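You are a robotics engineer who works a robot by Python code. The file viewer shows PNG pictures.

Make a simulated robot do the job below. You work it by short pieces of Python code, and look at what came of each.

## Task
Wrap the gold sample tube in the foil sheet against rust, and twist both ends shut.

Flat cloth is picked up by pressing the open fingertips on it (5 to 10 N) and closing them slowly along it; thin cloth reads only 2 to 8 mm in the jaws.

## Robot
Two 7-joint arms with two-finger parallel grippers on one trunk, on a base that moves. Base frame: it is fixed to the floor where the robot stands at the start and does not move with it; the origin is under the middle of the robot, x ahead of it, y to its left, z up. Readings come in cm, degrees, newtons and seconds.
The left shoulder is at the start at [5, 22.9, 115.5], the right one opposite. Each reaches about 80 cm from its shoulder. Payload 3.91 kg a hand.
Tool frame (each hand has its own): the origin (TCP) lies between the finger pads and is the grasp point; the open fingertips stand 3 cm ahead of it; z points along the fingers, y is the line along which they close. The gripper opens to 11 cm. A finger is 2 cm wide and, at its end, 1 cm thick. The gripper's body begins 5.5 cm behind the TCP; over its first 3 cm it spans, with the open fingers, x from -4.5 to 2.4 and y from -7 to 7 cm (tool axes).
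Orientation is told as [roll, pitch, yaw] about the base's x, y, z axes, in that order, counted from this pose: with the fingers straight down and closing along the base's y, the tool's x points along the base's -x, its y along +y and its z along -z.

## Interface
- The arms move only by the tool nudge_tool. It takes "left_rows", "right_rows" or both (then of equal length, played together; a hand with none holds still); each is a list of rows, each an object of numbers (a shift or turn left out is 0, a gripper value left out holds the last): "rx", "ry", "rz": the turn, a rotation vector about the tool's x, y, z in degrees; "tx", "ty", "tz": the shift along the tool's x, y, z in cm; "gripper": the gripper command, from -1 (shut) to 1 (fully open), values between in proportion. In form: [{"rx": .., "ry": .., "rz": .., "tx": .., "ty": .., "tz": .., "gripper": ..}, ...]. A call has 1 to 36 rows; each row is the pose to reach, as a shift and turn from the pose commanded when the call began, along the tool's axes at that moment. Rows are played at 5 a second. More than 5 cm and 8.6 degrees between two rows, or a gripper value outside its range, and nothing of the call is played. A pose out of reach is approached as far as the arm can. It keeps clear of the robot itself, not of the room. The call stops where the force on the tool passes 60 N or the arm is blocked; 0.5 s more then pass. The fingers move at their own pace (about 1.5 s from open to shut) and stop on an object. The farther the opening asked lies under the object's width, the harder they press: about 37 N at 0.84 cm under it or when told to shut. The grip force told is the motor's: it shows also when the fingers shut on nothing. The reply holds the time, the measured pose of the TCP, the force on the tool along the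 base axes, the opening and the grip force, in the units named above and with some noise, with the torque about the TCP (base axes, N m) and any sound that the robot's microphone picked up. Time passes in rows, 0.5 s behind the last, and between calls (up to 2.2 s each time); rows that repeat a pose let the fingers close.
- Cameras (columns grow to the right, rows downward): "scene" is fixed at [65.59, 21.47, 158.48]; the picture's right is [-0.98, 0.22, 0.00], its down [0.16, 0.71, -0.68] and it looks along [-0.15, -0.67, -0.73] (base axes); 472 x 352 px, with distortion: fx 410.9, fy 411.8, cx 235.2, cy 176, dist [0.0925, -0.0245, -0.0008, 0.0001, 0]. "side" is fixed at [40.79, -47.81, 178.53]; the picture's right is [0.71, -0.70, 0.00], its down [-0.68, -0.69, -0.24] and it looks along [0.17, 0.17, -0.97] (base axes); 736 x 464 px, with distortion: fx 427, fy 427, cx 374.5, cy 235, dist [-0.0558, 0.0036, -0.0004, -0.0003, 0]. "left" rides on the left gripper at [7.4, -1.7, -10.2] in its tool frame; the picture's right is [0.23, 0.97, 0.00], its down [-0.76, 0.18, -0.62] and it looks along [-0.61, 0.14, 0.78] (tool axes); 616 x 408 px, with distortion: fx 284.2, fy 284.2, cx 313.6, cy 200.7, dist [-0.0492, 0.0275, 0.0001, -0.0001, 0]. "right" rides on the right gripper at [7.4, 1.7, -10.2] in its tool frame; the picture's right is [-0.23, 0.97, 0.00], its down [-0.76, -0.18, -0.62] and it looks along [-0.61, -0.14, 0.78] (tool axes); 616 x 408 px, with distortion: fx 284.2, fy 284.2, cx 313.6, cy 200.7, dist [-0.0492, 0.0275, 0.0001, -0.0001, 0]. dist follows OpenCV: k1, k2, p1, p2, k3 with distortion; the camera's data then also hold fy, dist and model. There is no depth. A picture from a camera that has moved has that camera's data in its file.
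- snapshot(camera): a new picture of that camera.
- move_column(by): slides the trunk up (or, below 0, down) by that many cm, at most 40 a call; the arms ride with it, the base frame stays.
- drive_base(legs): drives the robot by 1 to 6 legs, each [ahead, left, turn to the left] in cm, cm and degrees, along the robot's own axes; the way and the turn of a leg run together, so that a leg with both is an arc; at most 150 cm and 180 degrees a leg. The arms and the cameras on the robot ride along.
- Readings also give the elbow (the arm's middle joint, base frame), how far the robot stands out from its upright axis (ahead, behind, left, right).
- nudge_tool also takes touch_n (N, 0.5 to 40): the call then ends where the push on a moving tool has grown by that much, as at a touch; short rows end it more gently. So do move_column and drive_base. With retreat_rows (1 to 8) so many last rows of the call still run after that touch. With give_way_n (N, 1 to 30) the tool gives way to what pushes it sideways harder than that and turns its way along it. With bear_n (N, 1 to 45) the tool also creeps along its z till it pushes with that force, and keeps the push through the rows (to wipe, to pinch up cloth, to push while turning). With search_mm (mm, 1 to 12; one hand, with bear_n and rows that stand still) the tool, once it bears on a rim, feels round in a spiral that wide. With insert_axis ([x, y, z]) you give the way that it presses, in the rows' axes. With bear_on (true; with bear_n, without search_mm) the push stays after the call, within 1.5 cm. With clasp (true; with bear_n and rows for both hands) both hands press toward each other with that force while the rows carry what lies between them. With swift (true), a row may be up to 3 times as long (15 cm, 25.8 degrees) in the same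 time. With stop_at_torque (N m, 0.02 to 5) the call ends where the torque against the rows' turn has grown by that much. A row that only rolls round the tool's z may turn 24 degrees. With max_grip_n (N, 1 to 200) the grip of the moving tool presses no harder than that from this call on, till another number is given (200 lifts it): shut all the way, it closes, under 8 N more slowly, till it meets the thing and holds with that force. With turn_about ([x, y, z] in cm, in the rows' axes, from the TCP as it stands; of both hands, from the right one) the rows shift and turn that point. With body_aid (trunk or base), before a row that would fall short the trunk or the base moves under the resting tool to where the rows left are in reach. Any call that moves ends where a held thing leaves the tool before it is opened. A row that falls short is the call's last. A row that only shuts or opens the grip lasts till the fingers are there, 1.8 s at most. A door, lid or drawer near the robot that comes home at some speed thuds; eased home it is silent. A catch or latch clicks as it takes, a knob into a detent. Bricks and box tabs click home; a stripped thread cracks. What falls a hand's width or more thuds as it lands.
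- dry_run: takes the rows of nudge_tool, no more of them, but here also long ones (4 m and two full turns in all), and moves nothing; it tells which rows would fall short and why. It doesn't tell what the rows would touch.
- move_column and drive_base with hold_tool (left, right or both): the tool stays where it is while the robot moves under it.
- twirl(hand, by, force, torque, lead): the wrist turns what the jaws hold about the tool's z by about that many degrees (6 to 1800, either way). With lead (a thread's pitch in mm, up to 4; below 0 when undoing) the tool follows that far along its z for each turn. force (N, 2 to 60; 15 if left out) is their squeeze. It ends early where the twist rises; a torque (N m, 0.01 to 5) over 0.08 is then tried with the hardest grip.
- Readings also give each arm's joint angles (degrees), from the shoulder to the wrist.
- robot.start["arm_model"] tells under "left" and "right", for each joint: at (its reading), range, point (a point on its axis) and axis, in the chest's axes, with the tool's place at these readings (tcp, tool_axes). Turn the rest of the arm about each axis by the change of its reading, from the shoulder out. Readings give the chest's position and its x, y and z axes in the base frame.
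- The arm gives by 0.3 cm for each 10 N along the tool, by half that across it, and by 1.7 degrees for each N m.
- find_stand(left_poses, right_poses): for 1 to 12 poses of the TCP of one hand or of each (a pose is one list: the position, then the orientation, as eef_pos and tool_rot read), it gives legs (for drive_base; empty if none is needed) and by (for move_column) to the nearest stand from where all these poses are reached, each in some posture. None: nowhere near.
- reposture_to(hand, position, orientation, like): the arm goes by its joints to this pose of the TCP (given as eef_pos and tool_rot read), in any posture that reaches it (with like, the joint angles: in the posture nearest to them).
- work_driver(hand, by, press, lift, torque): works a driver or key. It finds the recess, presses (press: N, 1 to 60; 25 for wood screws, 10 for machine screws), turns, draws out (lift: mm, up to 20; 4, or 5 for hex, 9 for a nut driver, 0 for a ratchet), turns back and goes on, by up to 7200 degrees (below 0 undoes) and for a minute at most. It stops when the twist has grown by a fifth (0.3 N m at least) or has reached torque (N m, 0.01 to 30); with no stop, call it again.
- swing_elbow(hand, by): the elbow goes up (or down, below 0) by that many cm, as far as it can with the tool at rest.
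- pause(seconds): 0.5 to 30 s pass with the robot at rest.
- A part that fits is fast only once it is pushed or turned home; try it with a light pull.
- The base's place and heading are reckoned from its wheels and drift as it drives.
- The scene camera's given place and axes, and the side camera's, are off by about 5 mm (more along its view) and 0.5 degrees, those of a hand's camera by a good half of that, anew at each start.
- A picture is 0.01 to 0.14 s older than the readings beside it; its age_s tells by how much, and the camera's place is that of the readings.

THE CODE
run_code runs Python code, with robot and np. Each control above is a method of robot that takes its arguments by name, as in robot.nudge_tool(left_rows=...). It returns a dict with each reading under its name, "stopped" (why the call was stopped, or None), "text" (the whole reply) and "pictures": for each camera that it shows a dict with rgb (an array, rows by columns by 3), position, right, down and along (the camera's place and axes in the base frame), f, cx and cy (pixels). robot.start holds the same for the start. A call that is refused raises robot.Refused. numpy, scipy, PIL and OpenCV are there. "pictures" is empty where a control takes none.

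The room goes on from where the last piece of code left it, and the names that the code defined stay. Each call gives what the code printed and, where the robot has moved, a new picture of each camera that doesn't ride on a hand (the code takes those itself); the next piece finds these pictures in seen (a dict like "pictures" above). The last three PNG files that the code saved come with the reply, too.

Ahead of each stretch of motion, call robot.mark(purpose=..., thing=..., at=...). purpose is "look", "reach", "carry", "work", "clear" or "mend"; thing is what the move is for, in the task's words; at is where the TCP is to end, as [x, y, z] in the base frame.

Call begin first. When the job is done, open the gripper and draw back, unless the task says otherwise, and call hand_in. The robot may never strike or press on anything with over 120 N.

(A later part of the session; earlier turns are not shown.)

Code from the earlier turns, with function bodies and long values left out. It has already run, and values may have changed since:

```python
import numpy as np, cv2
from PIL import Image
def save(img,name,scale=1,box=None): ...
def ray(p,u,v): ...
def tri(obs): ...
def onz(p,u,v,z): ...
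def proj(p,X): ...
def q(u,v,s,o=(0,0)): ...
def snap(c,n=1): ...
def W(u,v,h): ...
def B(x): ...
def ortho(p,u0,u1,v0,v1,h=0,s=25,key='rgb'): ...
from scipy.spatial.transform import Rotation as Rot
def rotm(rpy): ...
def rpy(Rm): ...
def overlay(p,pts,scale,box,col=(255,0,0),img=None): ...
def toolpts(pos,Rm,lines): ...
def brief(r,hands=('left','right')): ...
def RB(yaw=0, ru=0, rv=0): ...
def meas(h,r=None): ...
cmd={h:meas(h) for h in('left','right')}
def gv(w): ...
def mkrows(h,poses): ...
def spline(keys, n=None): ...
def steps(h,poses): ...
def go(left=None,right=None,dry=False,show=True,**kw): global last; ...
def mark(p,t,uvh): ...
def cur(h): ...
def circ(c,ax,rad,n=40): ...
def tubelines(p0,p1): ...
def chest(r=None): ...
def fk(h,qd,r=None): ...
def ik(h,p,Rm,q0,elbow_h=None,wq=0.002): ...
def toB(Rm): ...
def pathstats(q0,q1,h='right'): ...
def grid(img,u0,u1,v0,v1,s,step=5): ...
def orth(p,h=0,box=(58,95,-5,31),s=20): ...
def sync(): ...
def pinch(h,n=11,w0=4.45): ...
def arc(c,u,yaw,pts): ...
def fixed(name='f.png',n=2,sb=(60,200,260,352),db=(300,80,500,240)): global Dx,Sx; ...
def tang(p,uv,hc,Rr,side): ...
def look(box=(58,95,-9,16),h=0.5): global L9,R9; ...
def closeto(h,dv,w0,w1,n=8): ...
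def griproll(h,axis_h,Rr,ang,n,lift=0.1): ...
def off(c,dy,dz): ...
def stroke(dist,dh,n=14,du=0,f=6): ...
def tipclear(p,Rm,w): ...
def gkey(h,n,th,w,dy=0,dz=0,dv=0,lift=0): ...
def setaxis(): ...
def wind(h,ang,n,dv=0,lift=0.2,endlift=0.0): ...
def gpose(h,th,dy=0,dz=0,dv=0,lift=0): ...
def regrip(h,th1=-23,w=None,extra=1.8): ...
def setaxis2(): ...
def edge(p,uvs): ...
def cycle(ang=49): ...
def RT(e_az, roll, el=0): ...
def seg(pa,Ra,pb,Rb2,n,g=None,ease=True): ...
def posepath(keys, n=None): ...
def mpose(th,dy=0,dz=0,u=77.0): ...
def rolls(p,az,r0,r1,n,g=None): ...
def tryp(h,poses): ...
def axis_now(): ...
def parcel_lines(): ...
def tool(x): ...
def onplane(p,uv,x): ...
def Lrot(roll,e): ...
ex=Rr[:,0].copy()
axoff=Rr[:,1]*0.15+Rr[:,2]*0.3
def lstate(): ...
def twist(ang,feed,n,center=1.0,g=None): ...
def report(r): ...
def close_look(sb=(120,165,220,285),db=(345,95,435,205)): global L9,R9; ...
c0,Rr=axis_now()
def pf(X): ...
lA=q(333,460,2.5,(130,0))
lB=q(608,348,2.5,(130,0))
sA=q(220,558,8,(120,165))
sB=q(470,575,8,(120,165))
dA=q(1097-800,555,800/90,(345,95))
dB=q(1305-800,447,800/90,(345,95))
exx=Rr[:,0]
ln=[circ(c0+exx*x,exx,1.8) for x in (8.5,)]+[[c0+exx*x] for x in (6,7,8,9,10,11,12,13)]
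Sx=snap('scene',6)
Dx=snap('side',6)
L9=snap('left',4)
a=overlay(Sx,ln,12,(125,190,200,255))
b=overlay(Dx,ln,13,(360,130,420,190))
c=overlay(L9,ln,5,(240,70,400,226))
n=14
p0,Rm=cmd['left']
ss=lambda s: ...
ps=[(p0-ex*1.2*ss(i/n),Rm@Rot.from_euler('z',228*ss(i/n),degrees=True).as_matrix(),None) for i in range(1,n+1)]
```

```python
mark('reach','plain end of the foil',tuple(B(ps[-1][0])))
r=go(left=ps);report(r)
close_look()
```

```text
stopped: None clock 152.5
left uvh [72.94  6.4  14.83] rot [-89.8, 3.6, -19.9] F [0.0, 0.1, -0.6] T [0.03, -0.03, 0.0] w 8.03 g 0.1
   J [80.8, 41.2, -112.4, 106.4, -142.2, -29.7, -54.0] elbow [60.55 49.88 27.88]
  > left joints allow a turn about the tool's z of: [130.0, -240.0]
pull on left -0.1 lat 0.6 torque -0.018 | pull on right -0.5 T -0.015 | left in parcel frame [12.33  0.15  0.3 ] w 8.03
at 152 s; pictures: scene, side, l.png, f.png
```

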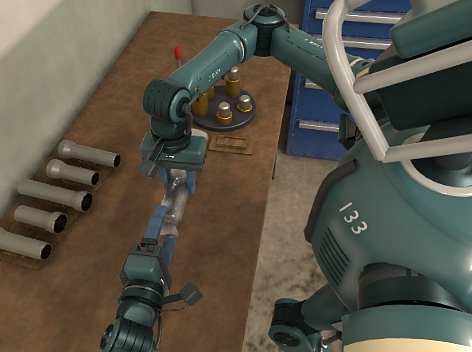

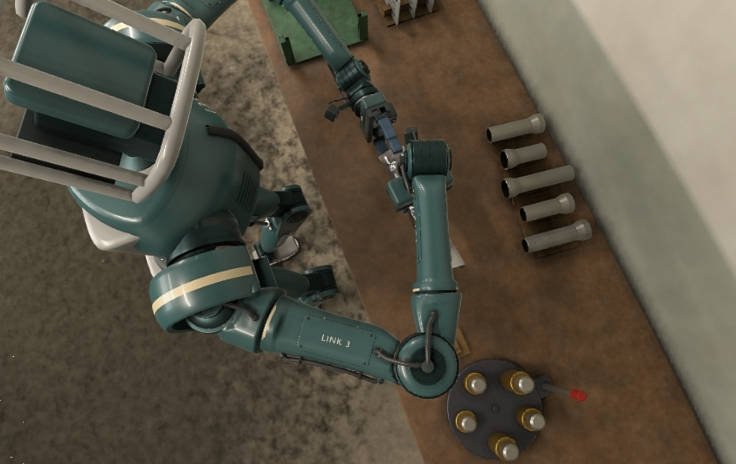

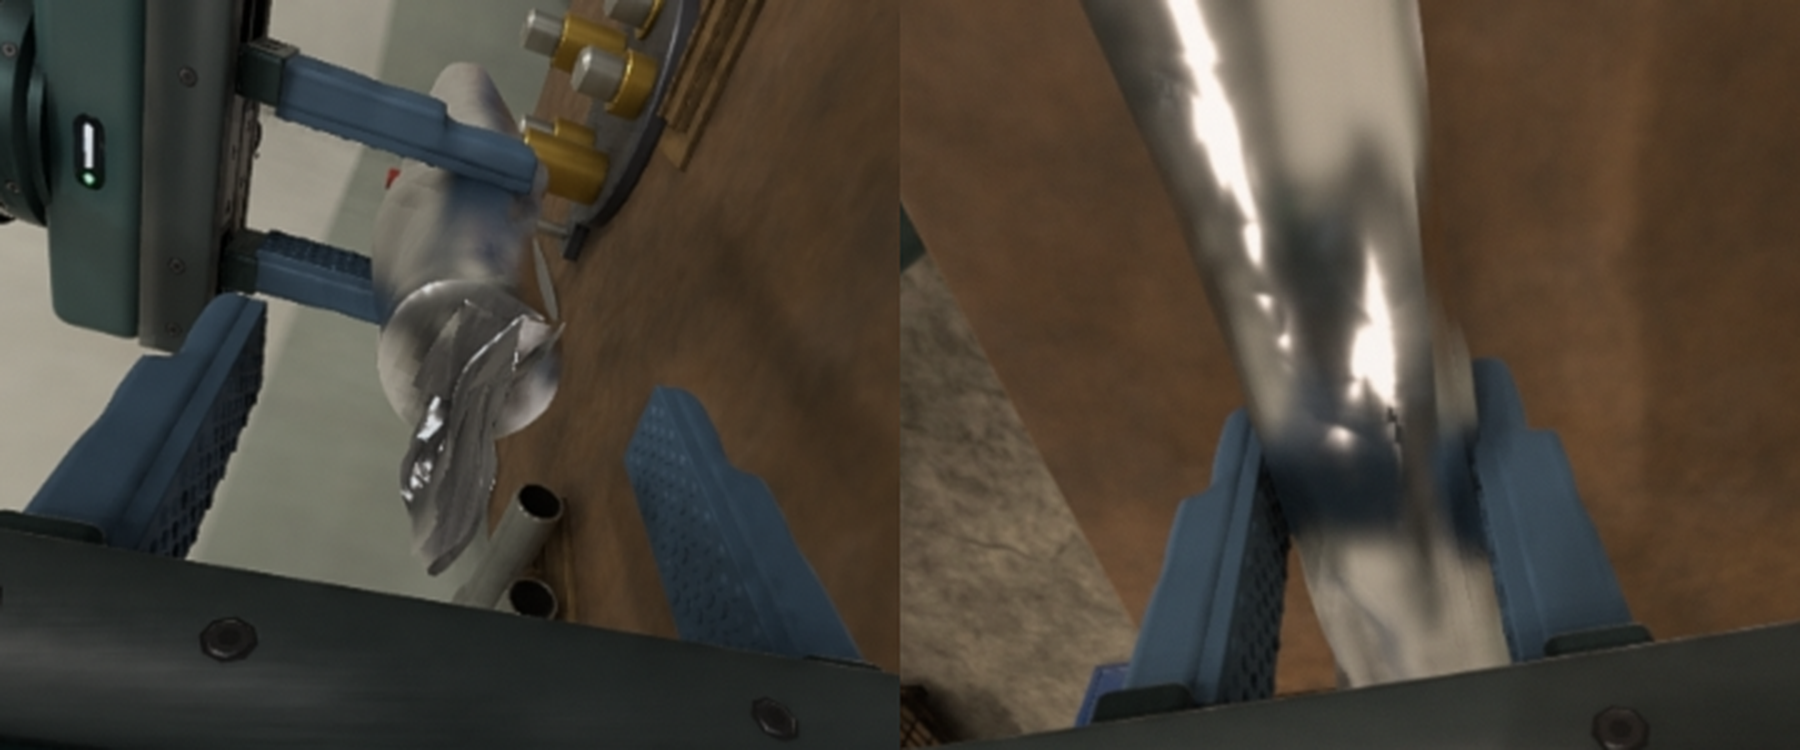

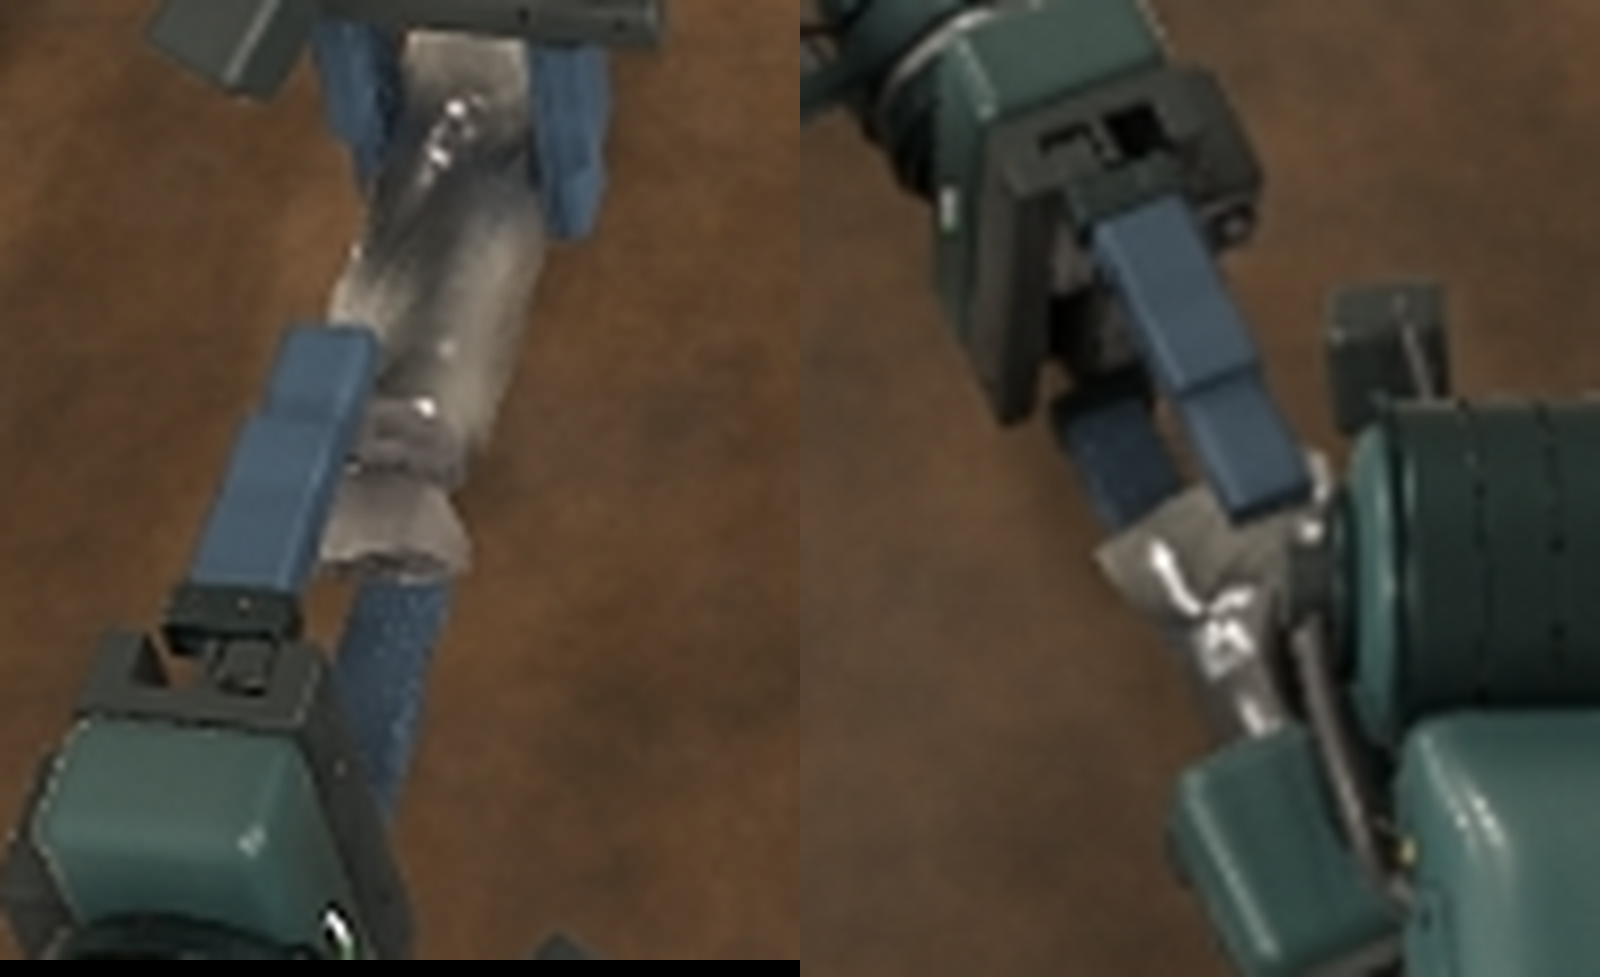

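```python
L9=snap('left',6)
c0,Rr=axis_now();exx=Rr[:,0]
ln=[circ(c0+axoff+exx*8.5,exx,1.8)]+[[c0+axoff+exx*x] for x in (8.5,9.5,10.5,11.5)]
a=overlay(L9,[],5,(250,60,390,240));b=overlay(L9,ln,5,(250,60,390,240))
Image.fromarray(np.hstack([a,b])).save('a.png')
```

```text
at 152 s; pictures: a.png
```

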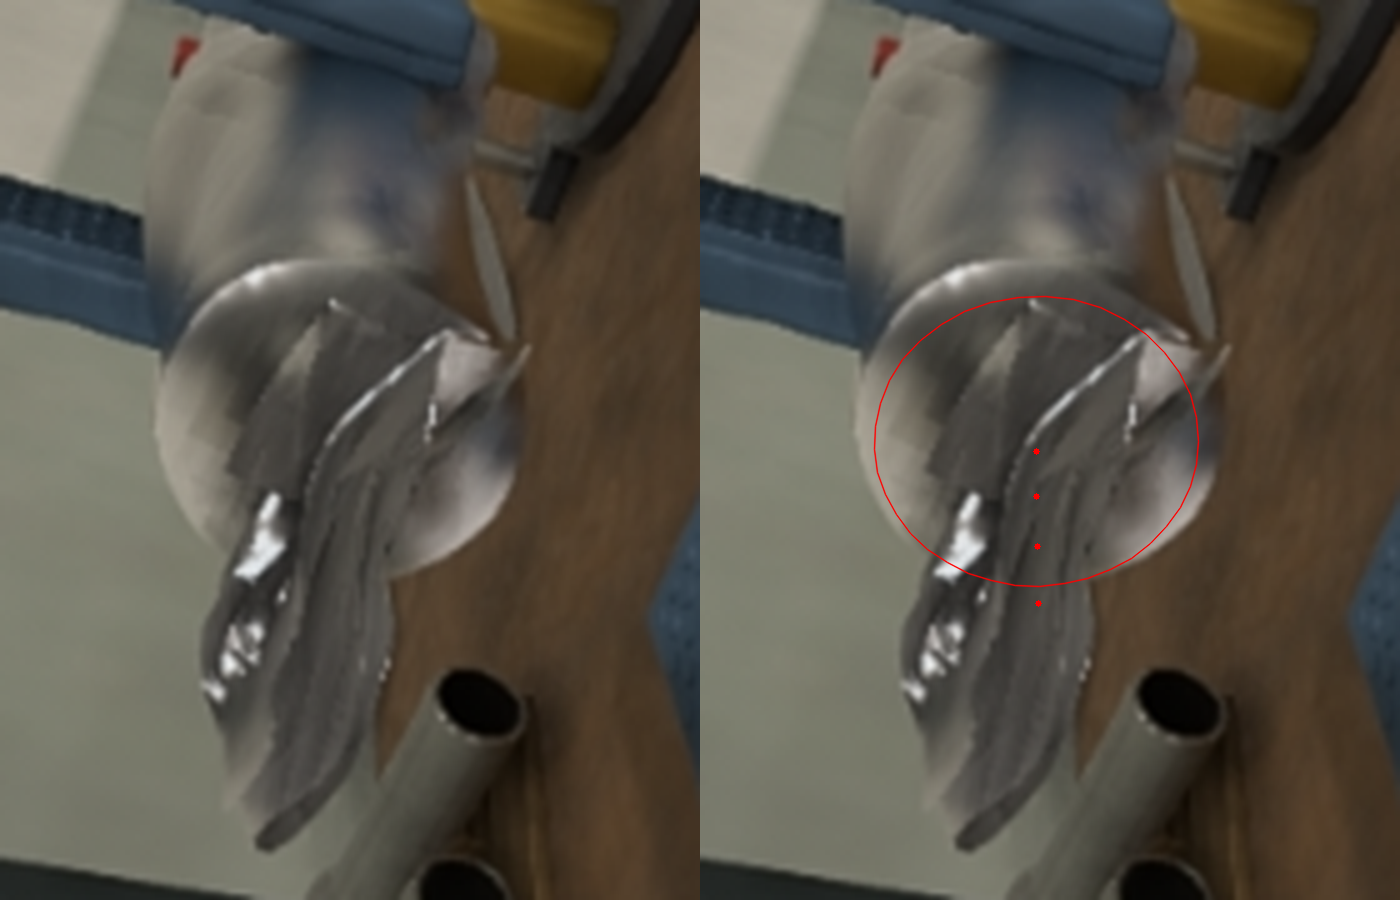

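View /workdir/runs/start0/a.png

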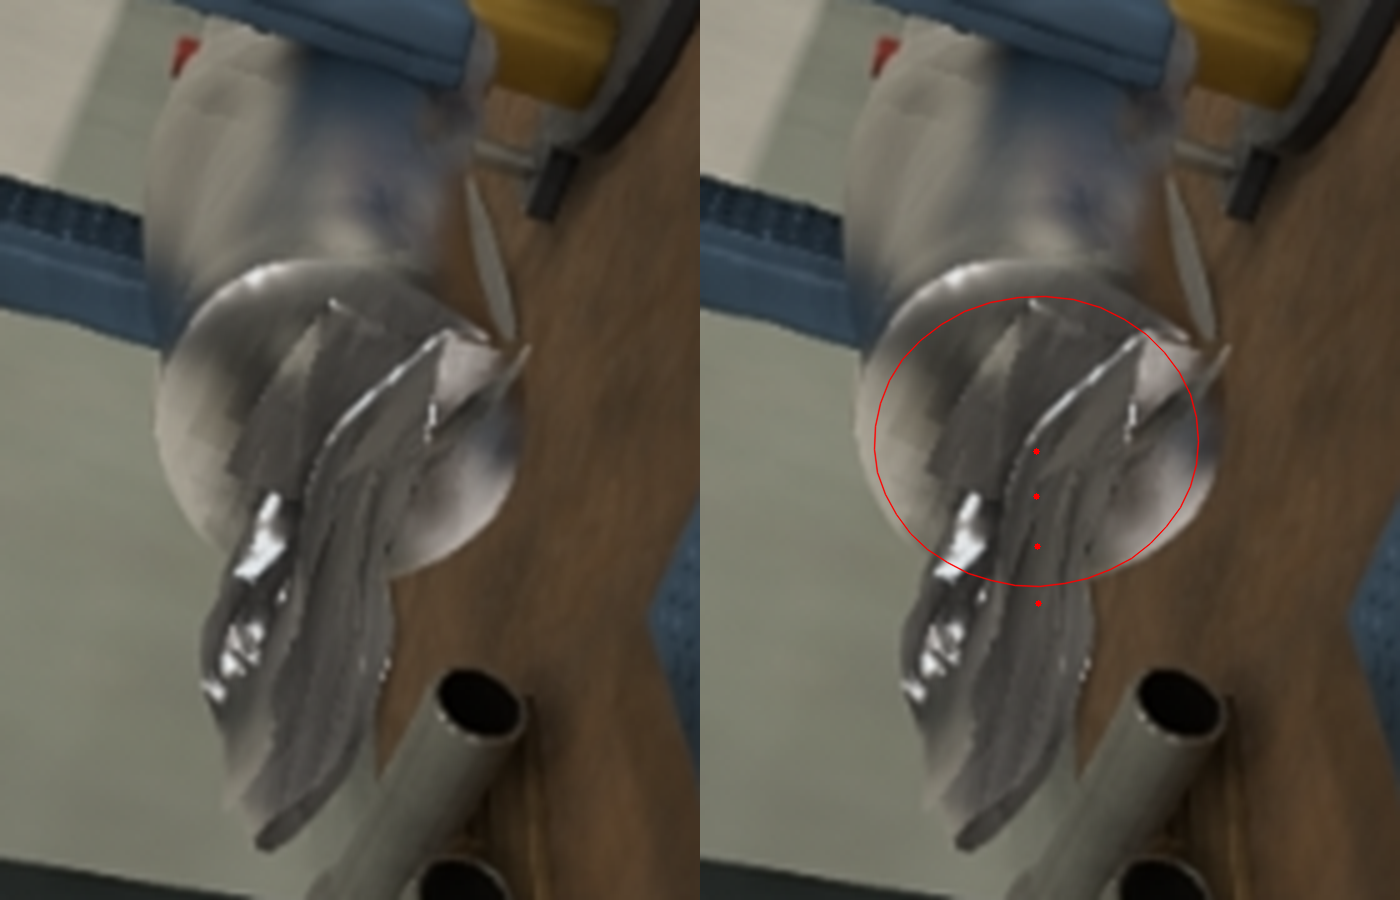

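```python
p0,Rm=cmd['left']
mark('work','twist the plain end of the foil shut',tuple(B(p0-ex*0.2)))
r=go(left=[(p0,Rm,-1.0)],max_grip_n=40);report(r)
if r['left_gripper_width']<1.2 and not r['stopped']:
    r=go(left=twist(-120,0.15,12,center=0));report(r)
close_look()
```

```text
stopped: None clock 153.8
left uvh [72.94  6.41 14.79] rot [-89.7, 3.6, -19.8] F [0.8, 1.3, 0.5] T [0.01, -0.04, 0.01] w 0.2 g 37.2
   J [80.7, 41.2, -112.4, 106.4, -142.3, -29.6, -53.9] elbow [60.94 50.29 27.95]
  > left joints allow a turn about the tool's z of: [130.0, -240.0]
pull on left -1.5 lat 0.6 torque -0.034 | pull on right -0.7 T 0.037 | left in parcel frame [12.33  0.14  0.33] w 0.2
stopped: None clock 156.7
left uvh [73.06  6.29 14.65] rot [89.3, 56.2, 159.8] F [3.8, -0.5, 0.6] T [-0.02, -0.14, 0.13] w 0.2 g 36.8
   J [93.8, 34.5, -130.2, 106.1, -120.4, -39.0, 51.0] elbow [62.87 47.3  33.47]
  > left joints allow a turn about the tool's z of: [250.0, -130.0]
pull on left -0.8 lat 3.8 torque -0.138 | pull on right -1.3 T 0.198 | left in parcel frame [12.25  0.46  0.19] w 0.2
at 157 s; pictures: scene, side, l.png, f.png
```

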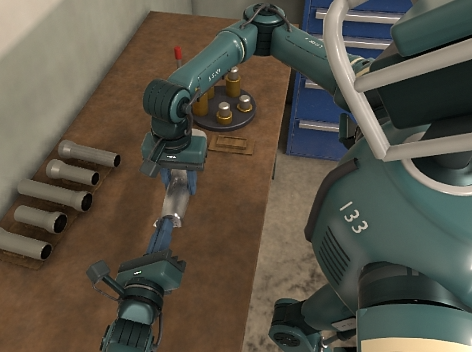

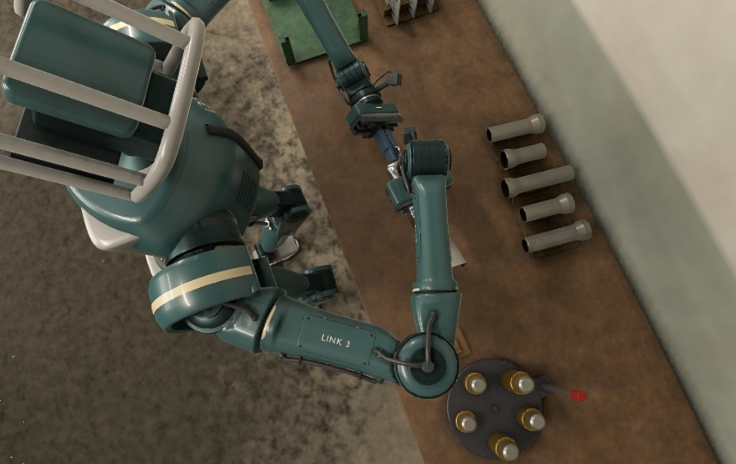

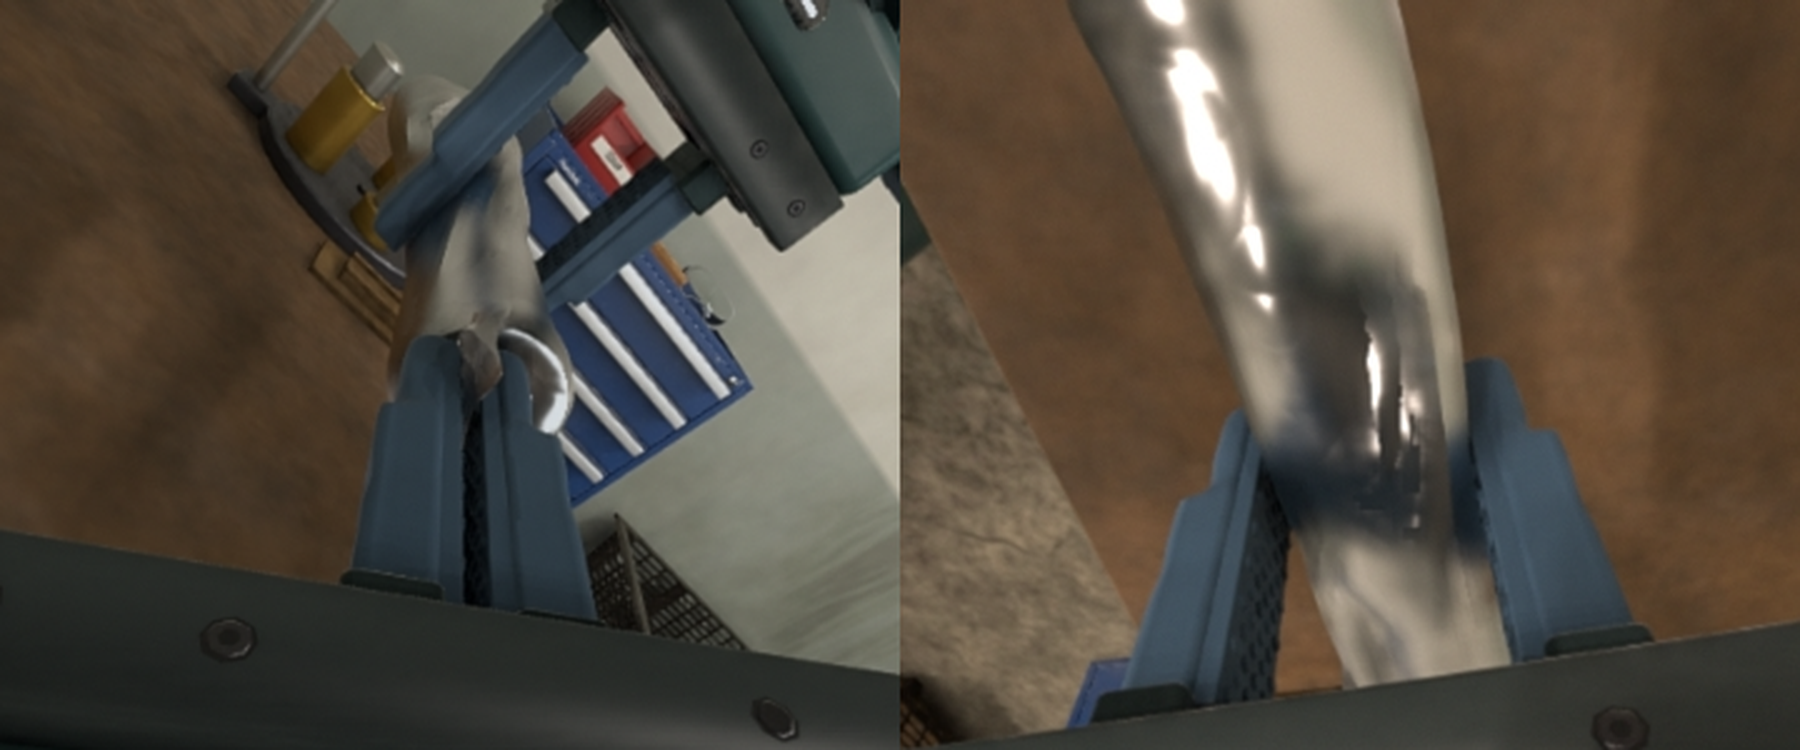

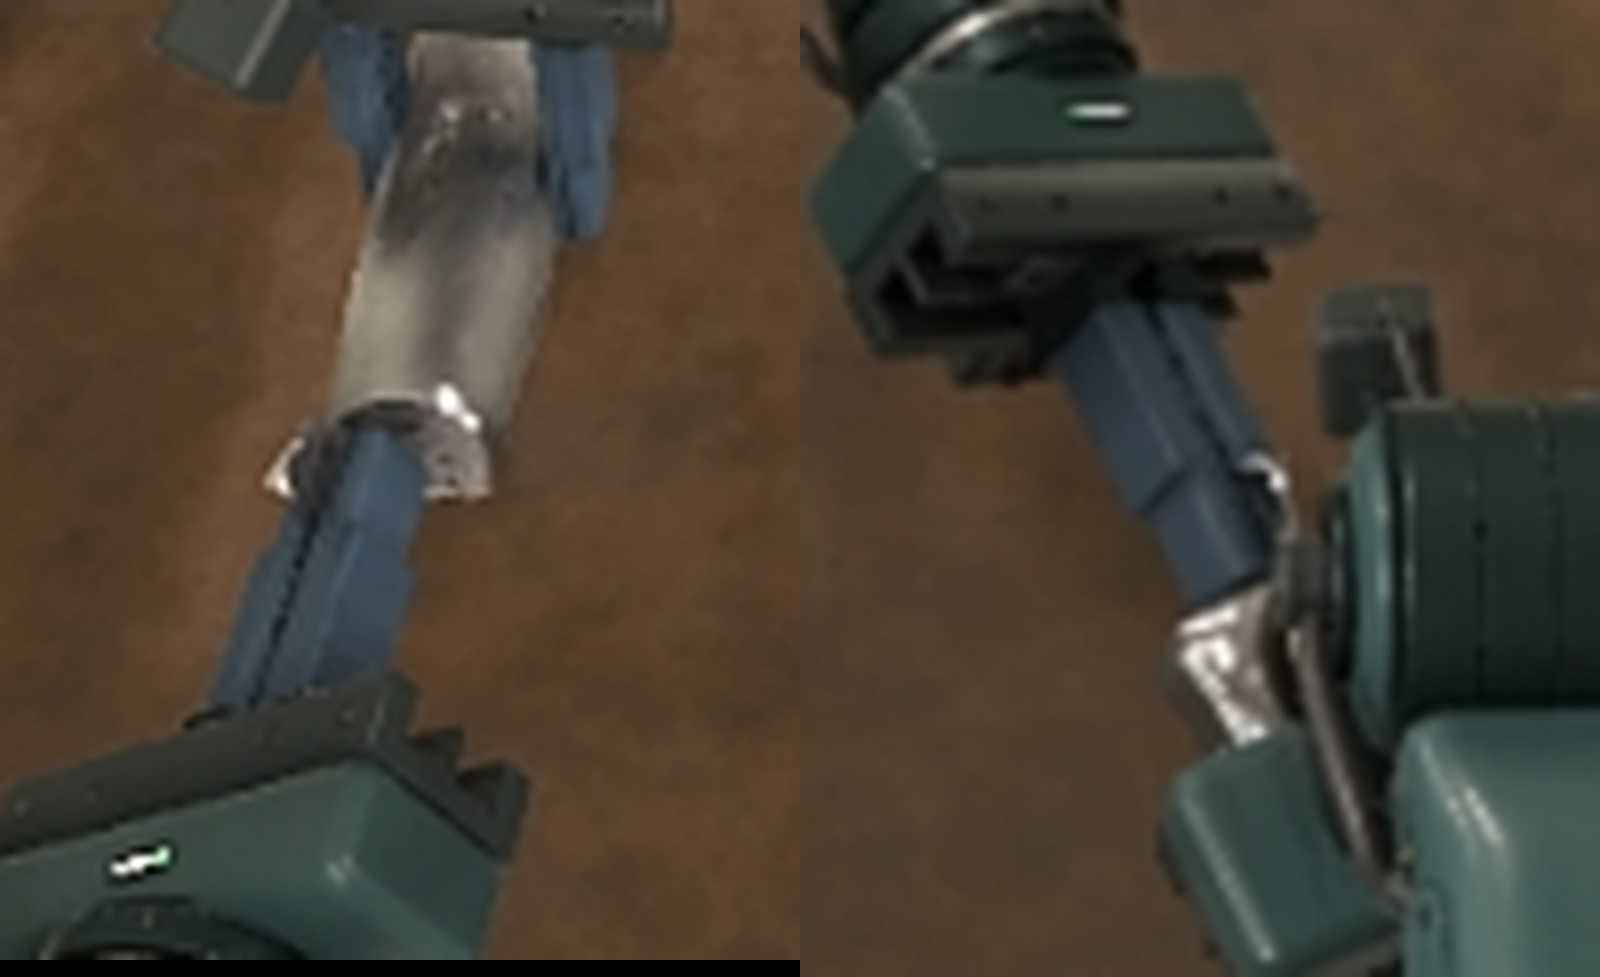

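```python
L9=snap('left',6);Sx=snap('scene',6);R9=snap('right',3)
a=overlay(L9,[],6,(260,90,390,230));b=overlay(Sx,[],14,(135,185,200,245));c=np.array(Image.fromarray(R9['rgb']).resize((1268,840),Image.LANCZOS))
Image.fromarray(np.hstack([a,b])).save('a.png');Image.fromarray(c).save('b.png')
```

```text
at 157 s; pictures: a.png, b.png
```

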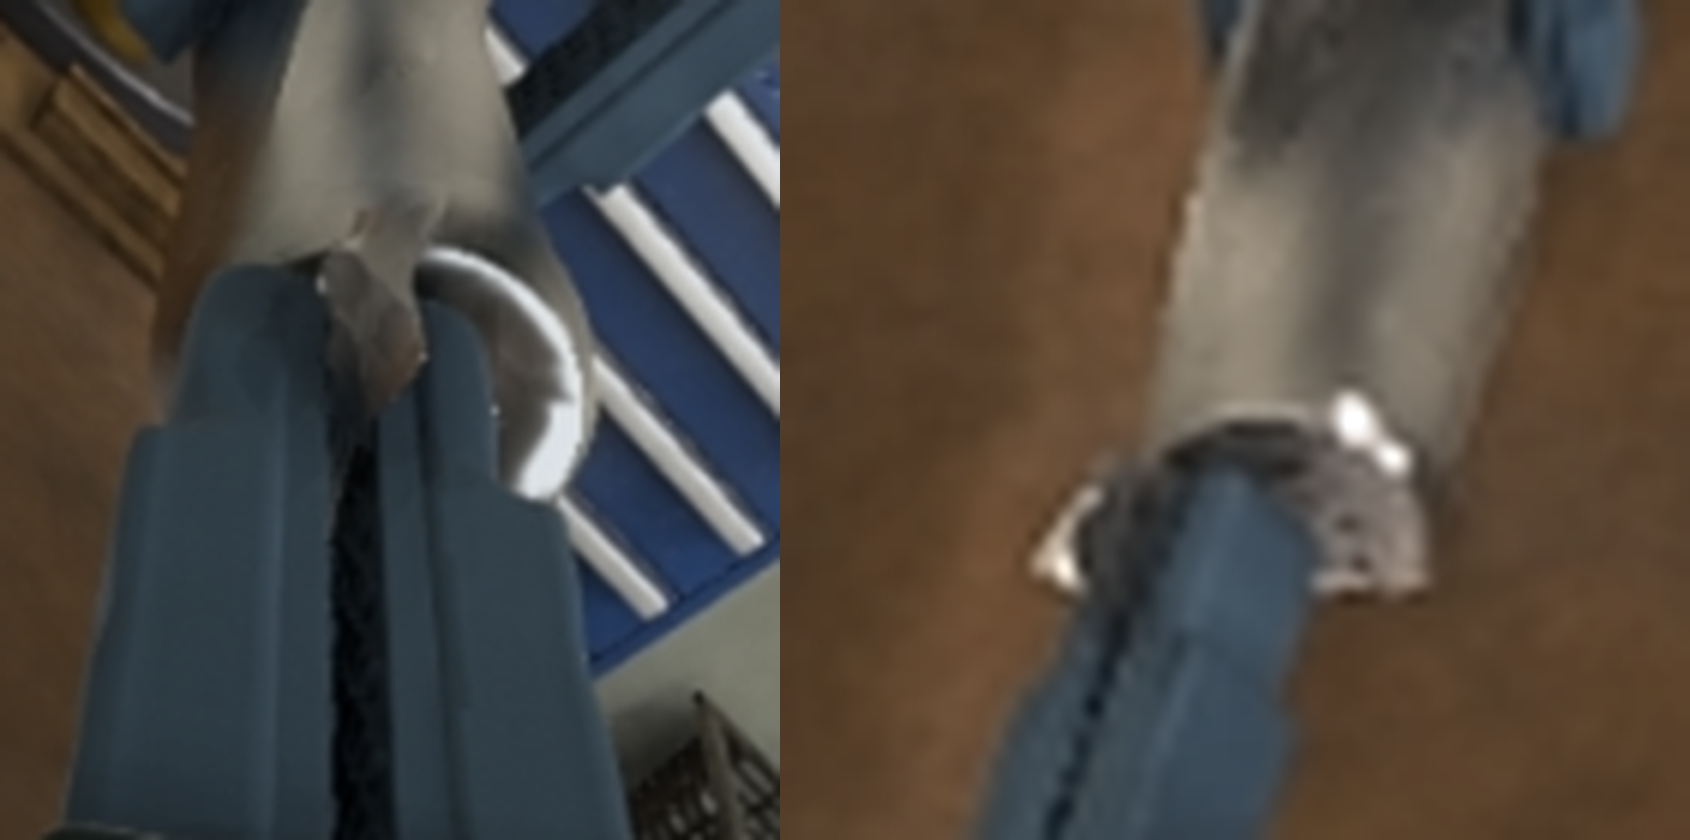

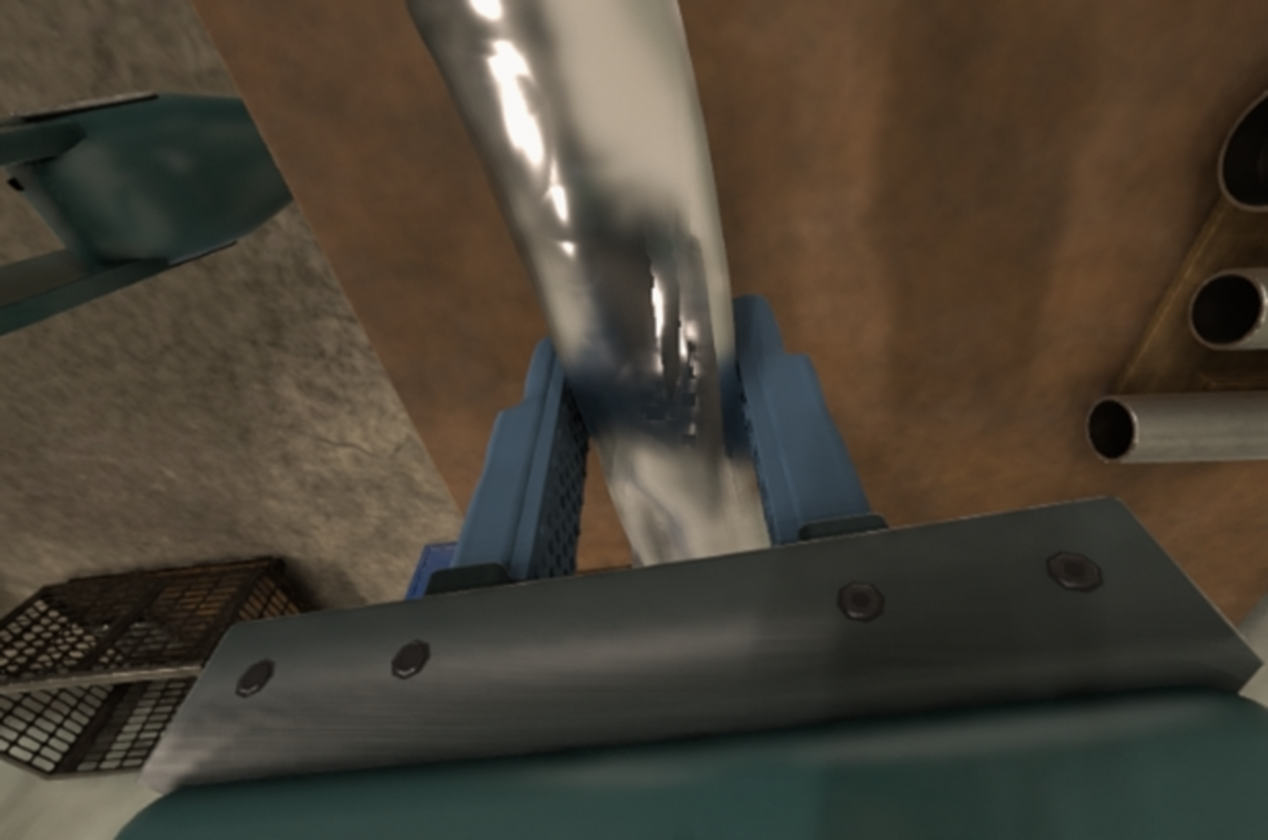

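```python
ps=twist(-35,-0.35,5,center=0)
mark('work','twist the plain end of the foil shut',tuple(B(ps[-1][0])))
r=go(left=ps);report(r)
L9=snap('left',3);a0=overlay(L9,[],5,(250,70,400,240))
p0,Rm=cmd['left']
mark('clear','plain end of the foil',tuple(B(p0)))
r=go(left=[(p0,Rm,gv(8.0))]);report(r)
close_look()
a=overlay(L9,[],5,(250,70,400,240));Image.fromarray(np.hstack([a0,a])).save('a.png')
```

```text
stopped: None clock 158.5
left uvh [72.95  6.6  14.79] rot [89.6, 21.0, 160.2] F [2.9, -2.8, 0.5] T [-0.03, -0.1, 0.11] w 0.2 g 37.4
   J [92.8, 35.5, -129.0, 106.0, -122.7, -38.6, 87.7] elbow [62.96 47.75 32.82]
  > left joints allow a turn about the tool's z of: [290.0, -90.0]
pull on left 1.6 lat 3.7 torque -0.104 | pull on right 0.4 T 0.102 | left in parcel frame [12.52  0.43  0.29] w 0.2
stopped: None clock 160.4
left uvh [72.97  6.56 14.76] rot [89.7, 20.6, 159.9] F [0.6, -0.8, 0.8] T [-0.02, 0.03, 0.02] w 8.04 g 0.0
   J [92.9, 35.4, -129.1, 105.9, -122.9, -38.6, 88.2] elbow [63.   47.71 32.96]
  > left joints allow a turn about the tool's z of: [290.0, -90.0]
pull on left 0.5 lat 1.2 torque 0.022 | pull on right 0.6 T 0.01 | left in parcel frame [12.63  0.15  0.31] w 8.04
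at 160 s; pictures: scene, side, l.png, f.png, a.png
```

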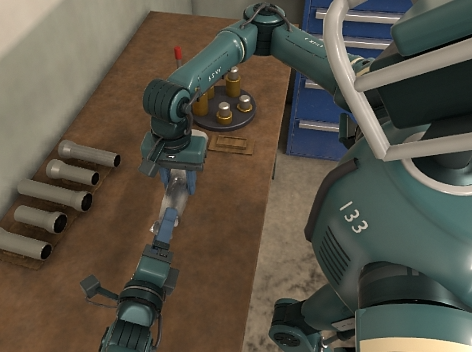

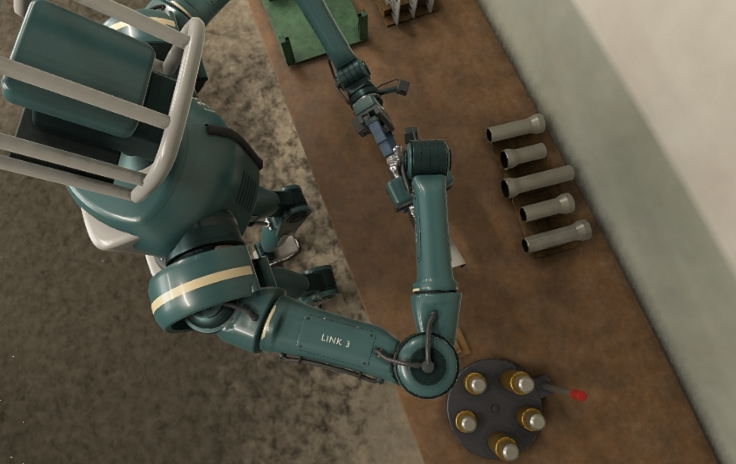

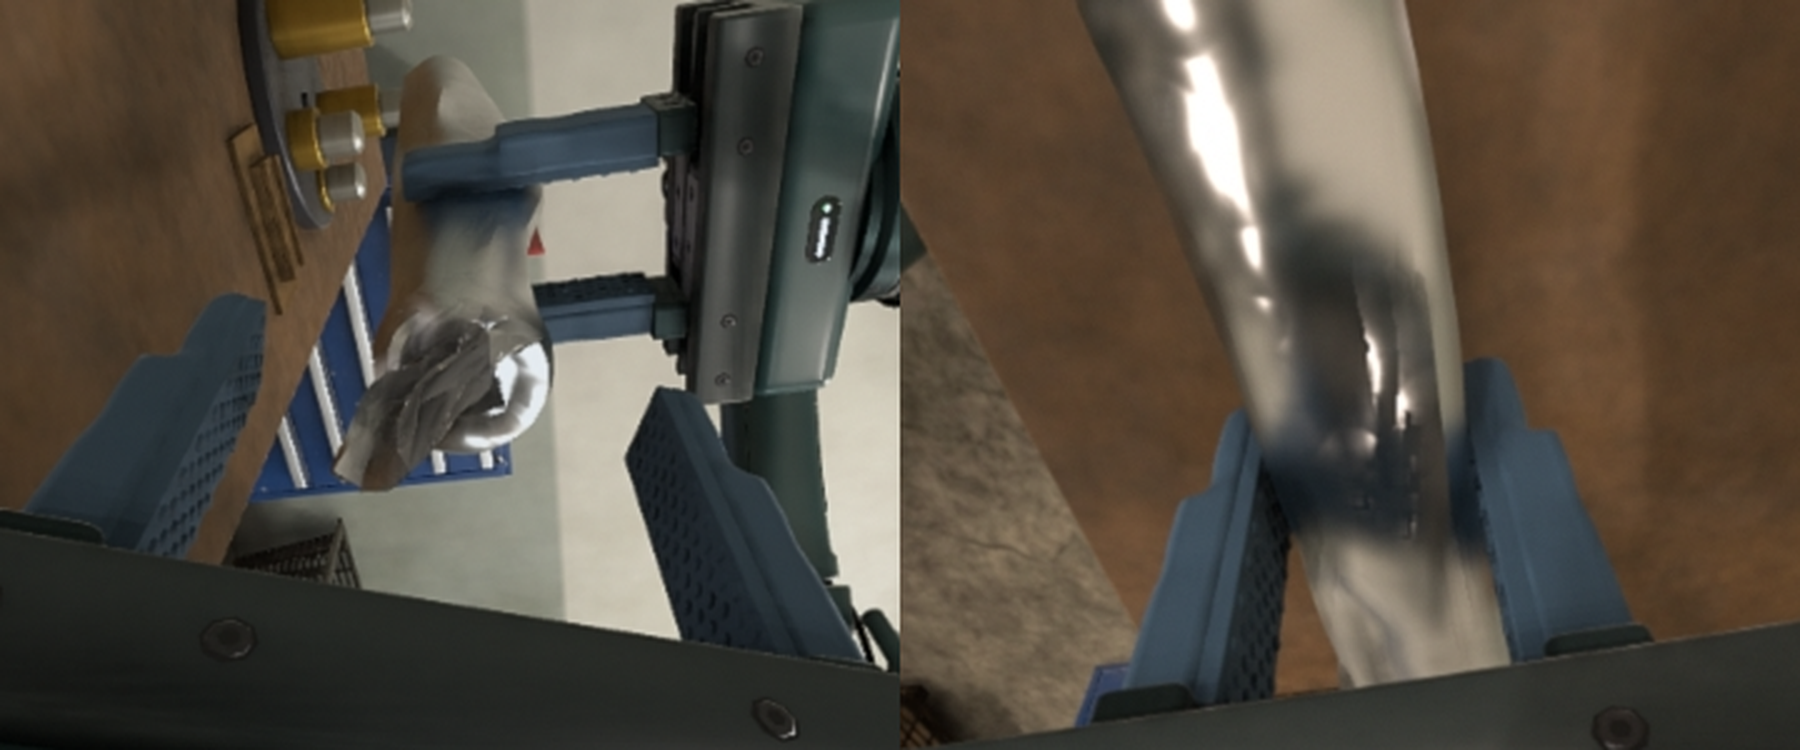

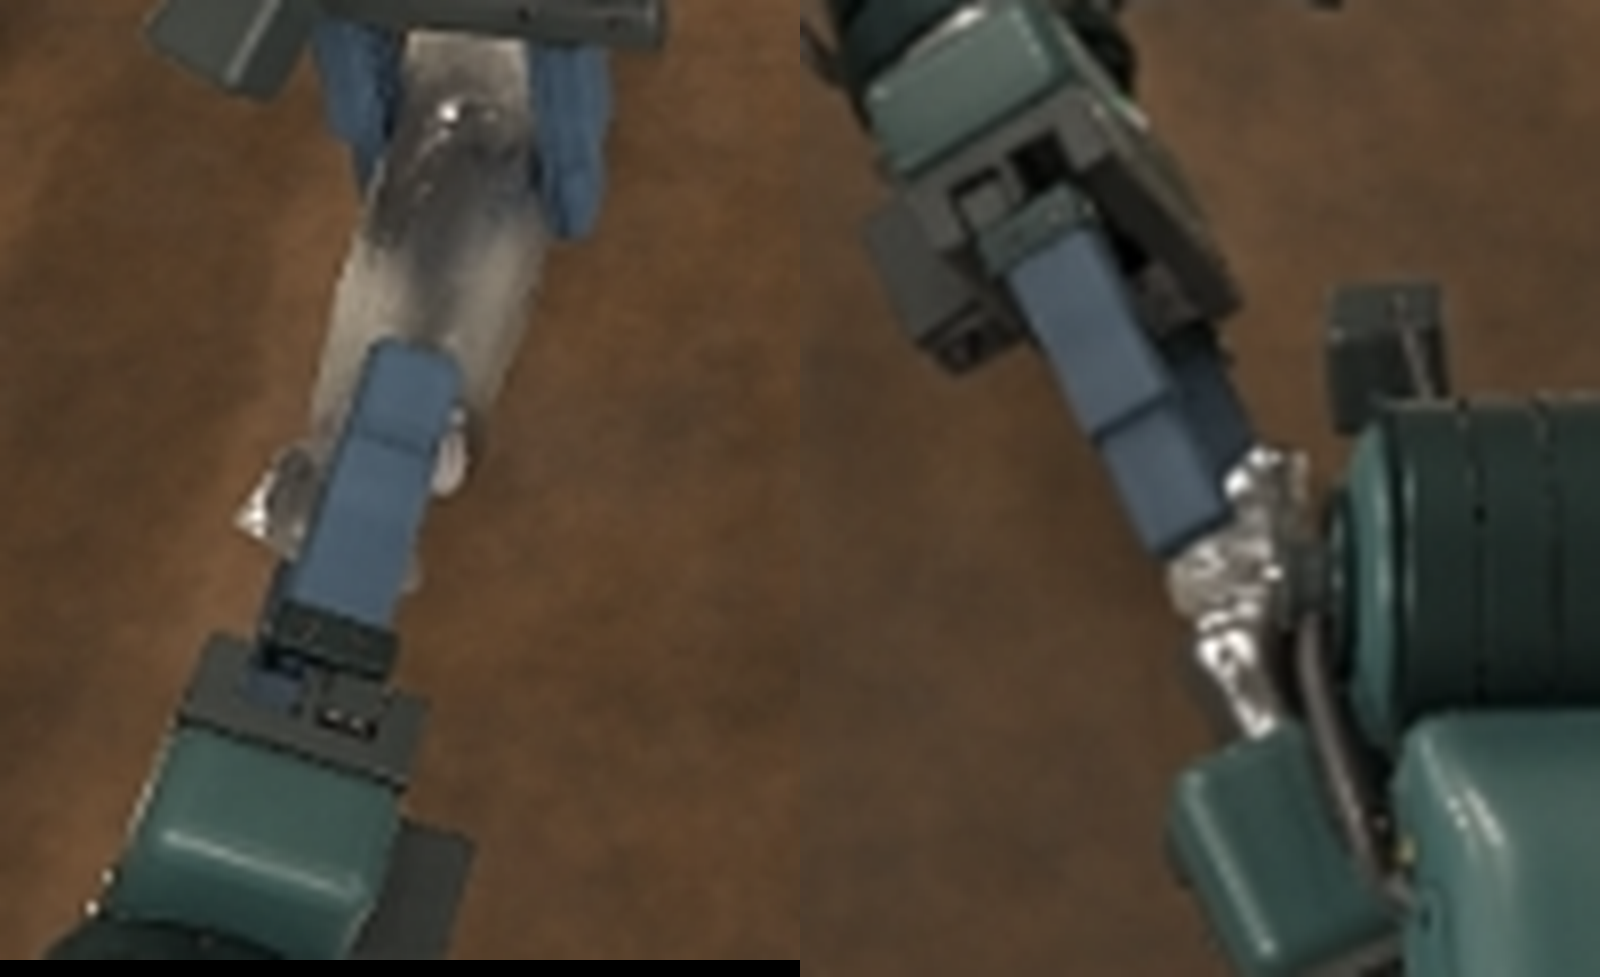

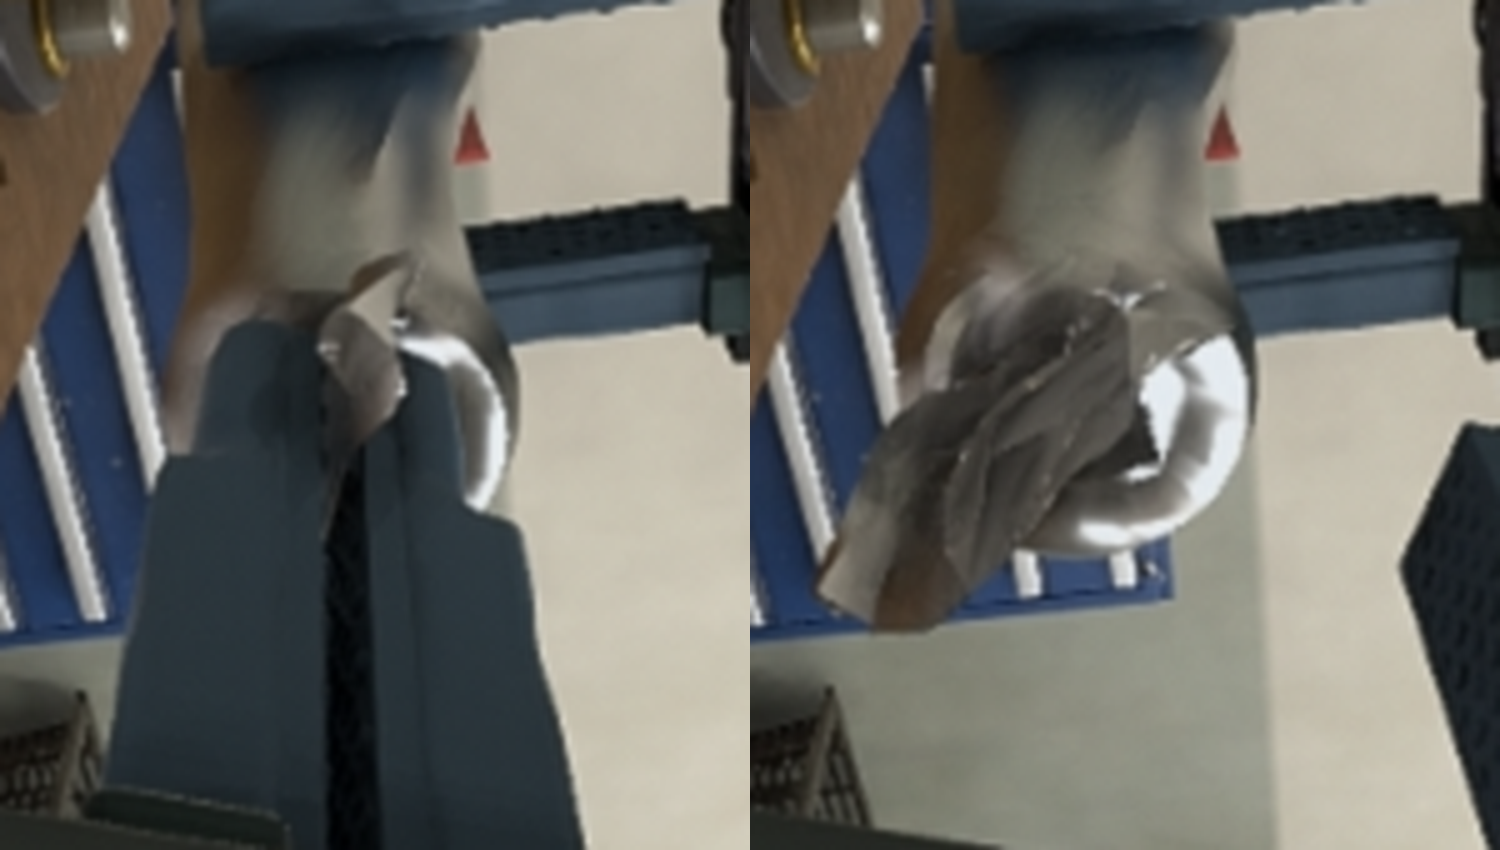

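```python
print(cur('right'),cur('left'))
pl,Rl=cmd['left'];pr,Rr0=cmd['right']
n=22
sm=lambda s:float(np.clip(s,0,1))**2*(3-2*float(np.clip(s,0,1)))
Lp=[];Rp=[]
for i in range(1,n+1):
    a=sm(i/11)
    Lp.append((pl+ex*10.0*a,Rl@Rot.from_euler('z',-35*sm((i-3)/10),degrees=True).as_matrix(),gv(8+2*a)))
    s=np.clip((i-4)/(n-4),0,1);b=0.5*s+0.5*sm(s)
    Rp.append((pr,Rr0@Rot.from_euler('z',180*b,degrees=True).as_matrix(),None))
r=go(left=Lp,right=Rp,dry=True)
```

```text
(np.float64(73.29293212270488), np.float64(-5.9271072924803585), np.float64(16.159999999999997), np.float64(-86.8989322966035), np.float64(0.2887432888646924), np.float64(0.2159336525944589)) (np.float64(72.81190352161138), np.float64(6.620118893575422), np.float64(14.704524672474392), np.float64(-116.48601464584658), np.float64(-87.32434814433127), np.float64(-84.6085014443263))
{'left': (np.float64(1.36), np.float64(5.18)), 'right': (0, np.float64(12.47))}
every row is in reach
at 160 s; pictures: scene, side
```

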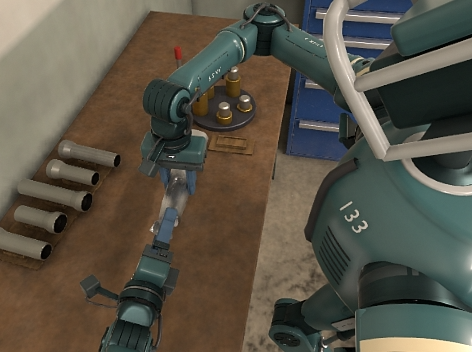

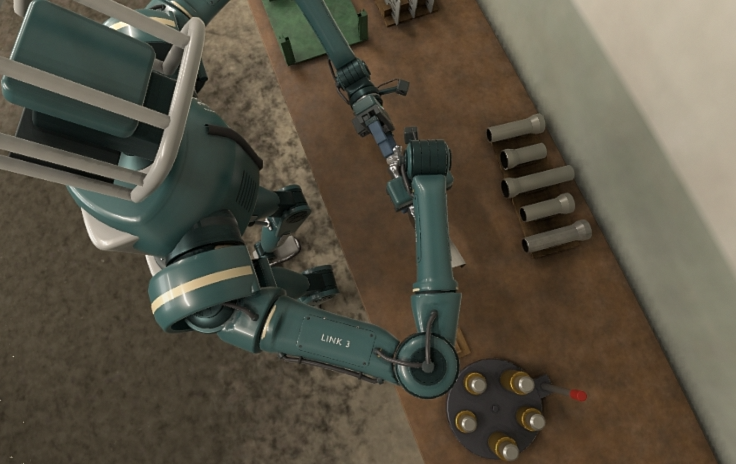

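```python
mark('carry','wrapped tube, socket end to the left hand',tuple(B(pr)))
r=go(left=Lp,right=Rp)
L9=snap('left',4);R9=snap('right',2);fixed(sb=(120,165,220,305),db=(335,75,435,205))
save(L9['rgb'],'l.png',4,(180,20,450,240))
```

```text
stopped: None clock 165.2
left uvh [72.29 16.53 14.82] rot [89.8, -14.0, 160.0] F [-0.6, -0.2, 0.2] T [-0.01, -0.02, -0.03] w 9.99 g 0.0
   J [98.0, 50.6, -135.8, 108.1, -139.8, -47.1, 134.7] elbow [57.17 54.05 33.99]
right uvh [73.36 -5.96 16.29] rot [0.4, -0.2, 70.0] F [-0.6, 0.7, -2.8] T [0.01, 0.05, 0.0] w 3.63 g 22.7
   J [96.7, 41.0, -93.1, 111.4, -84.3, 89.3, 157.5] elbow [ 61.25 -33.66  35.42]
  > left joints allow a turn about the tool's z of: [320.0, -40.0]
  > right joints allow a turn about the tool's z of: [10.0, -330.0]
at 165 s; pictures: scene, side, f.png, l.png
```

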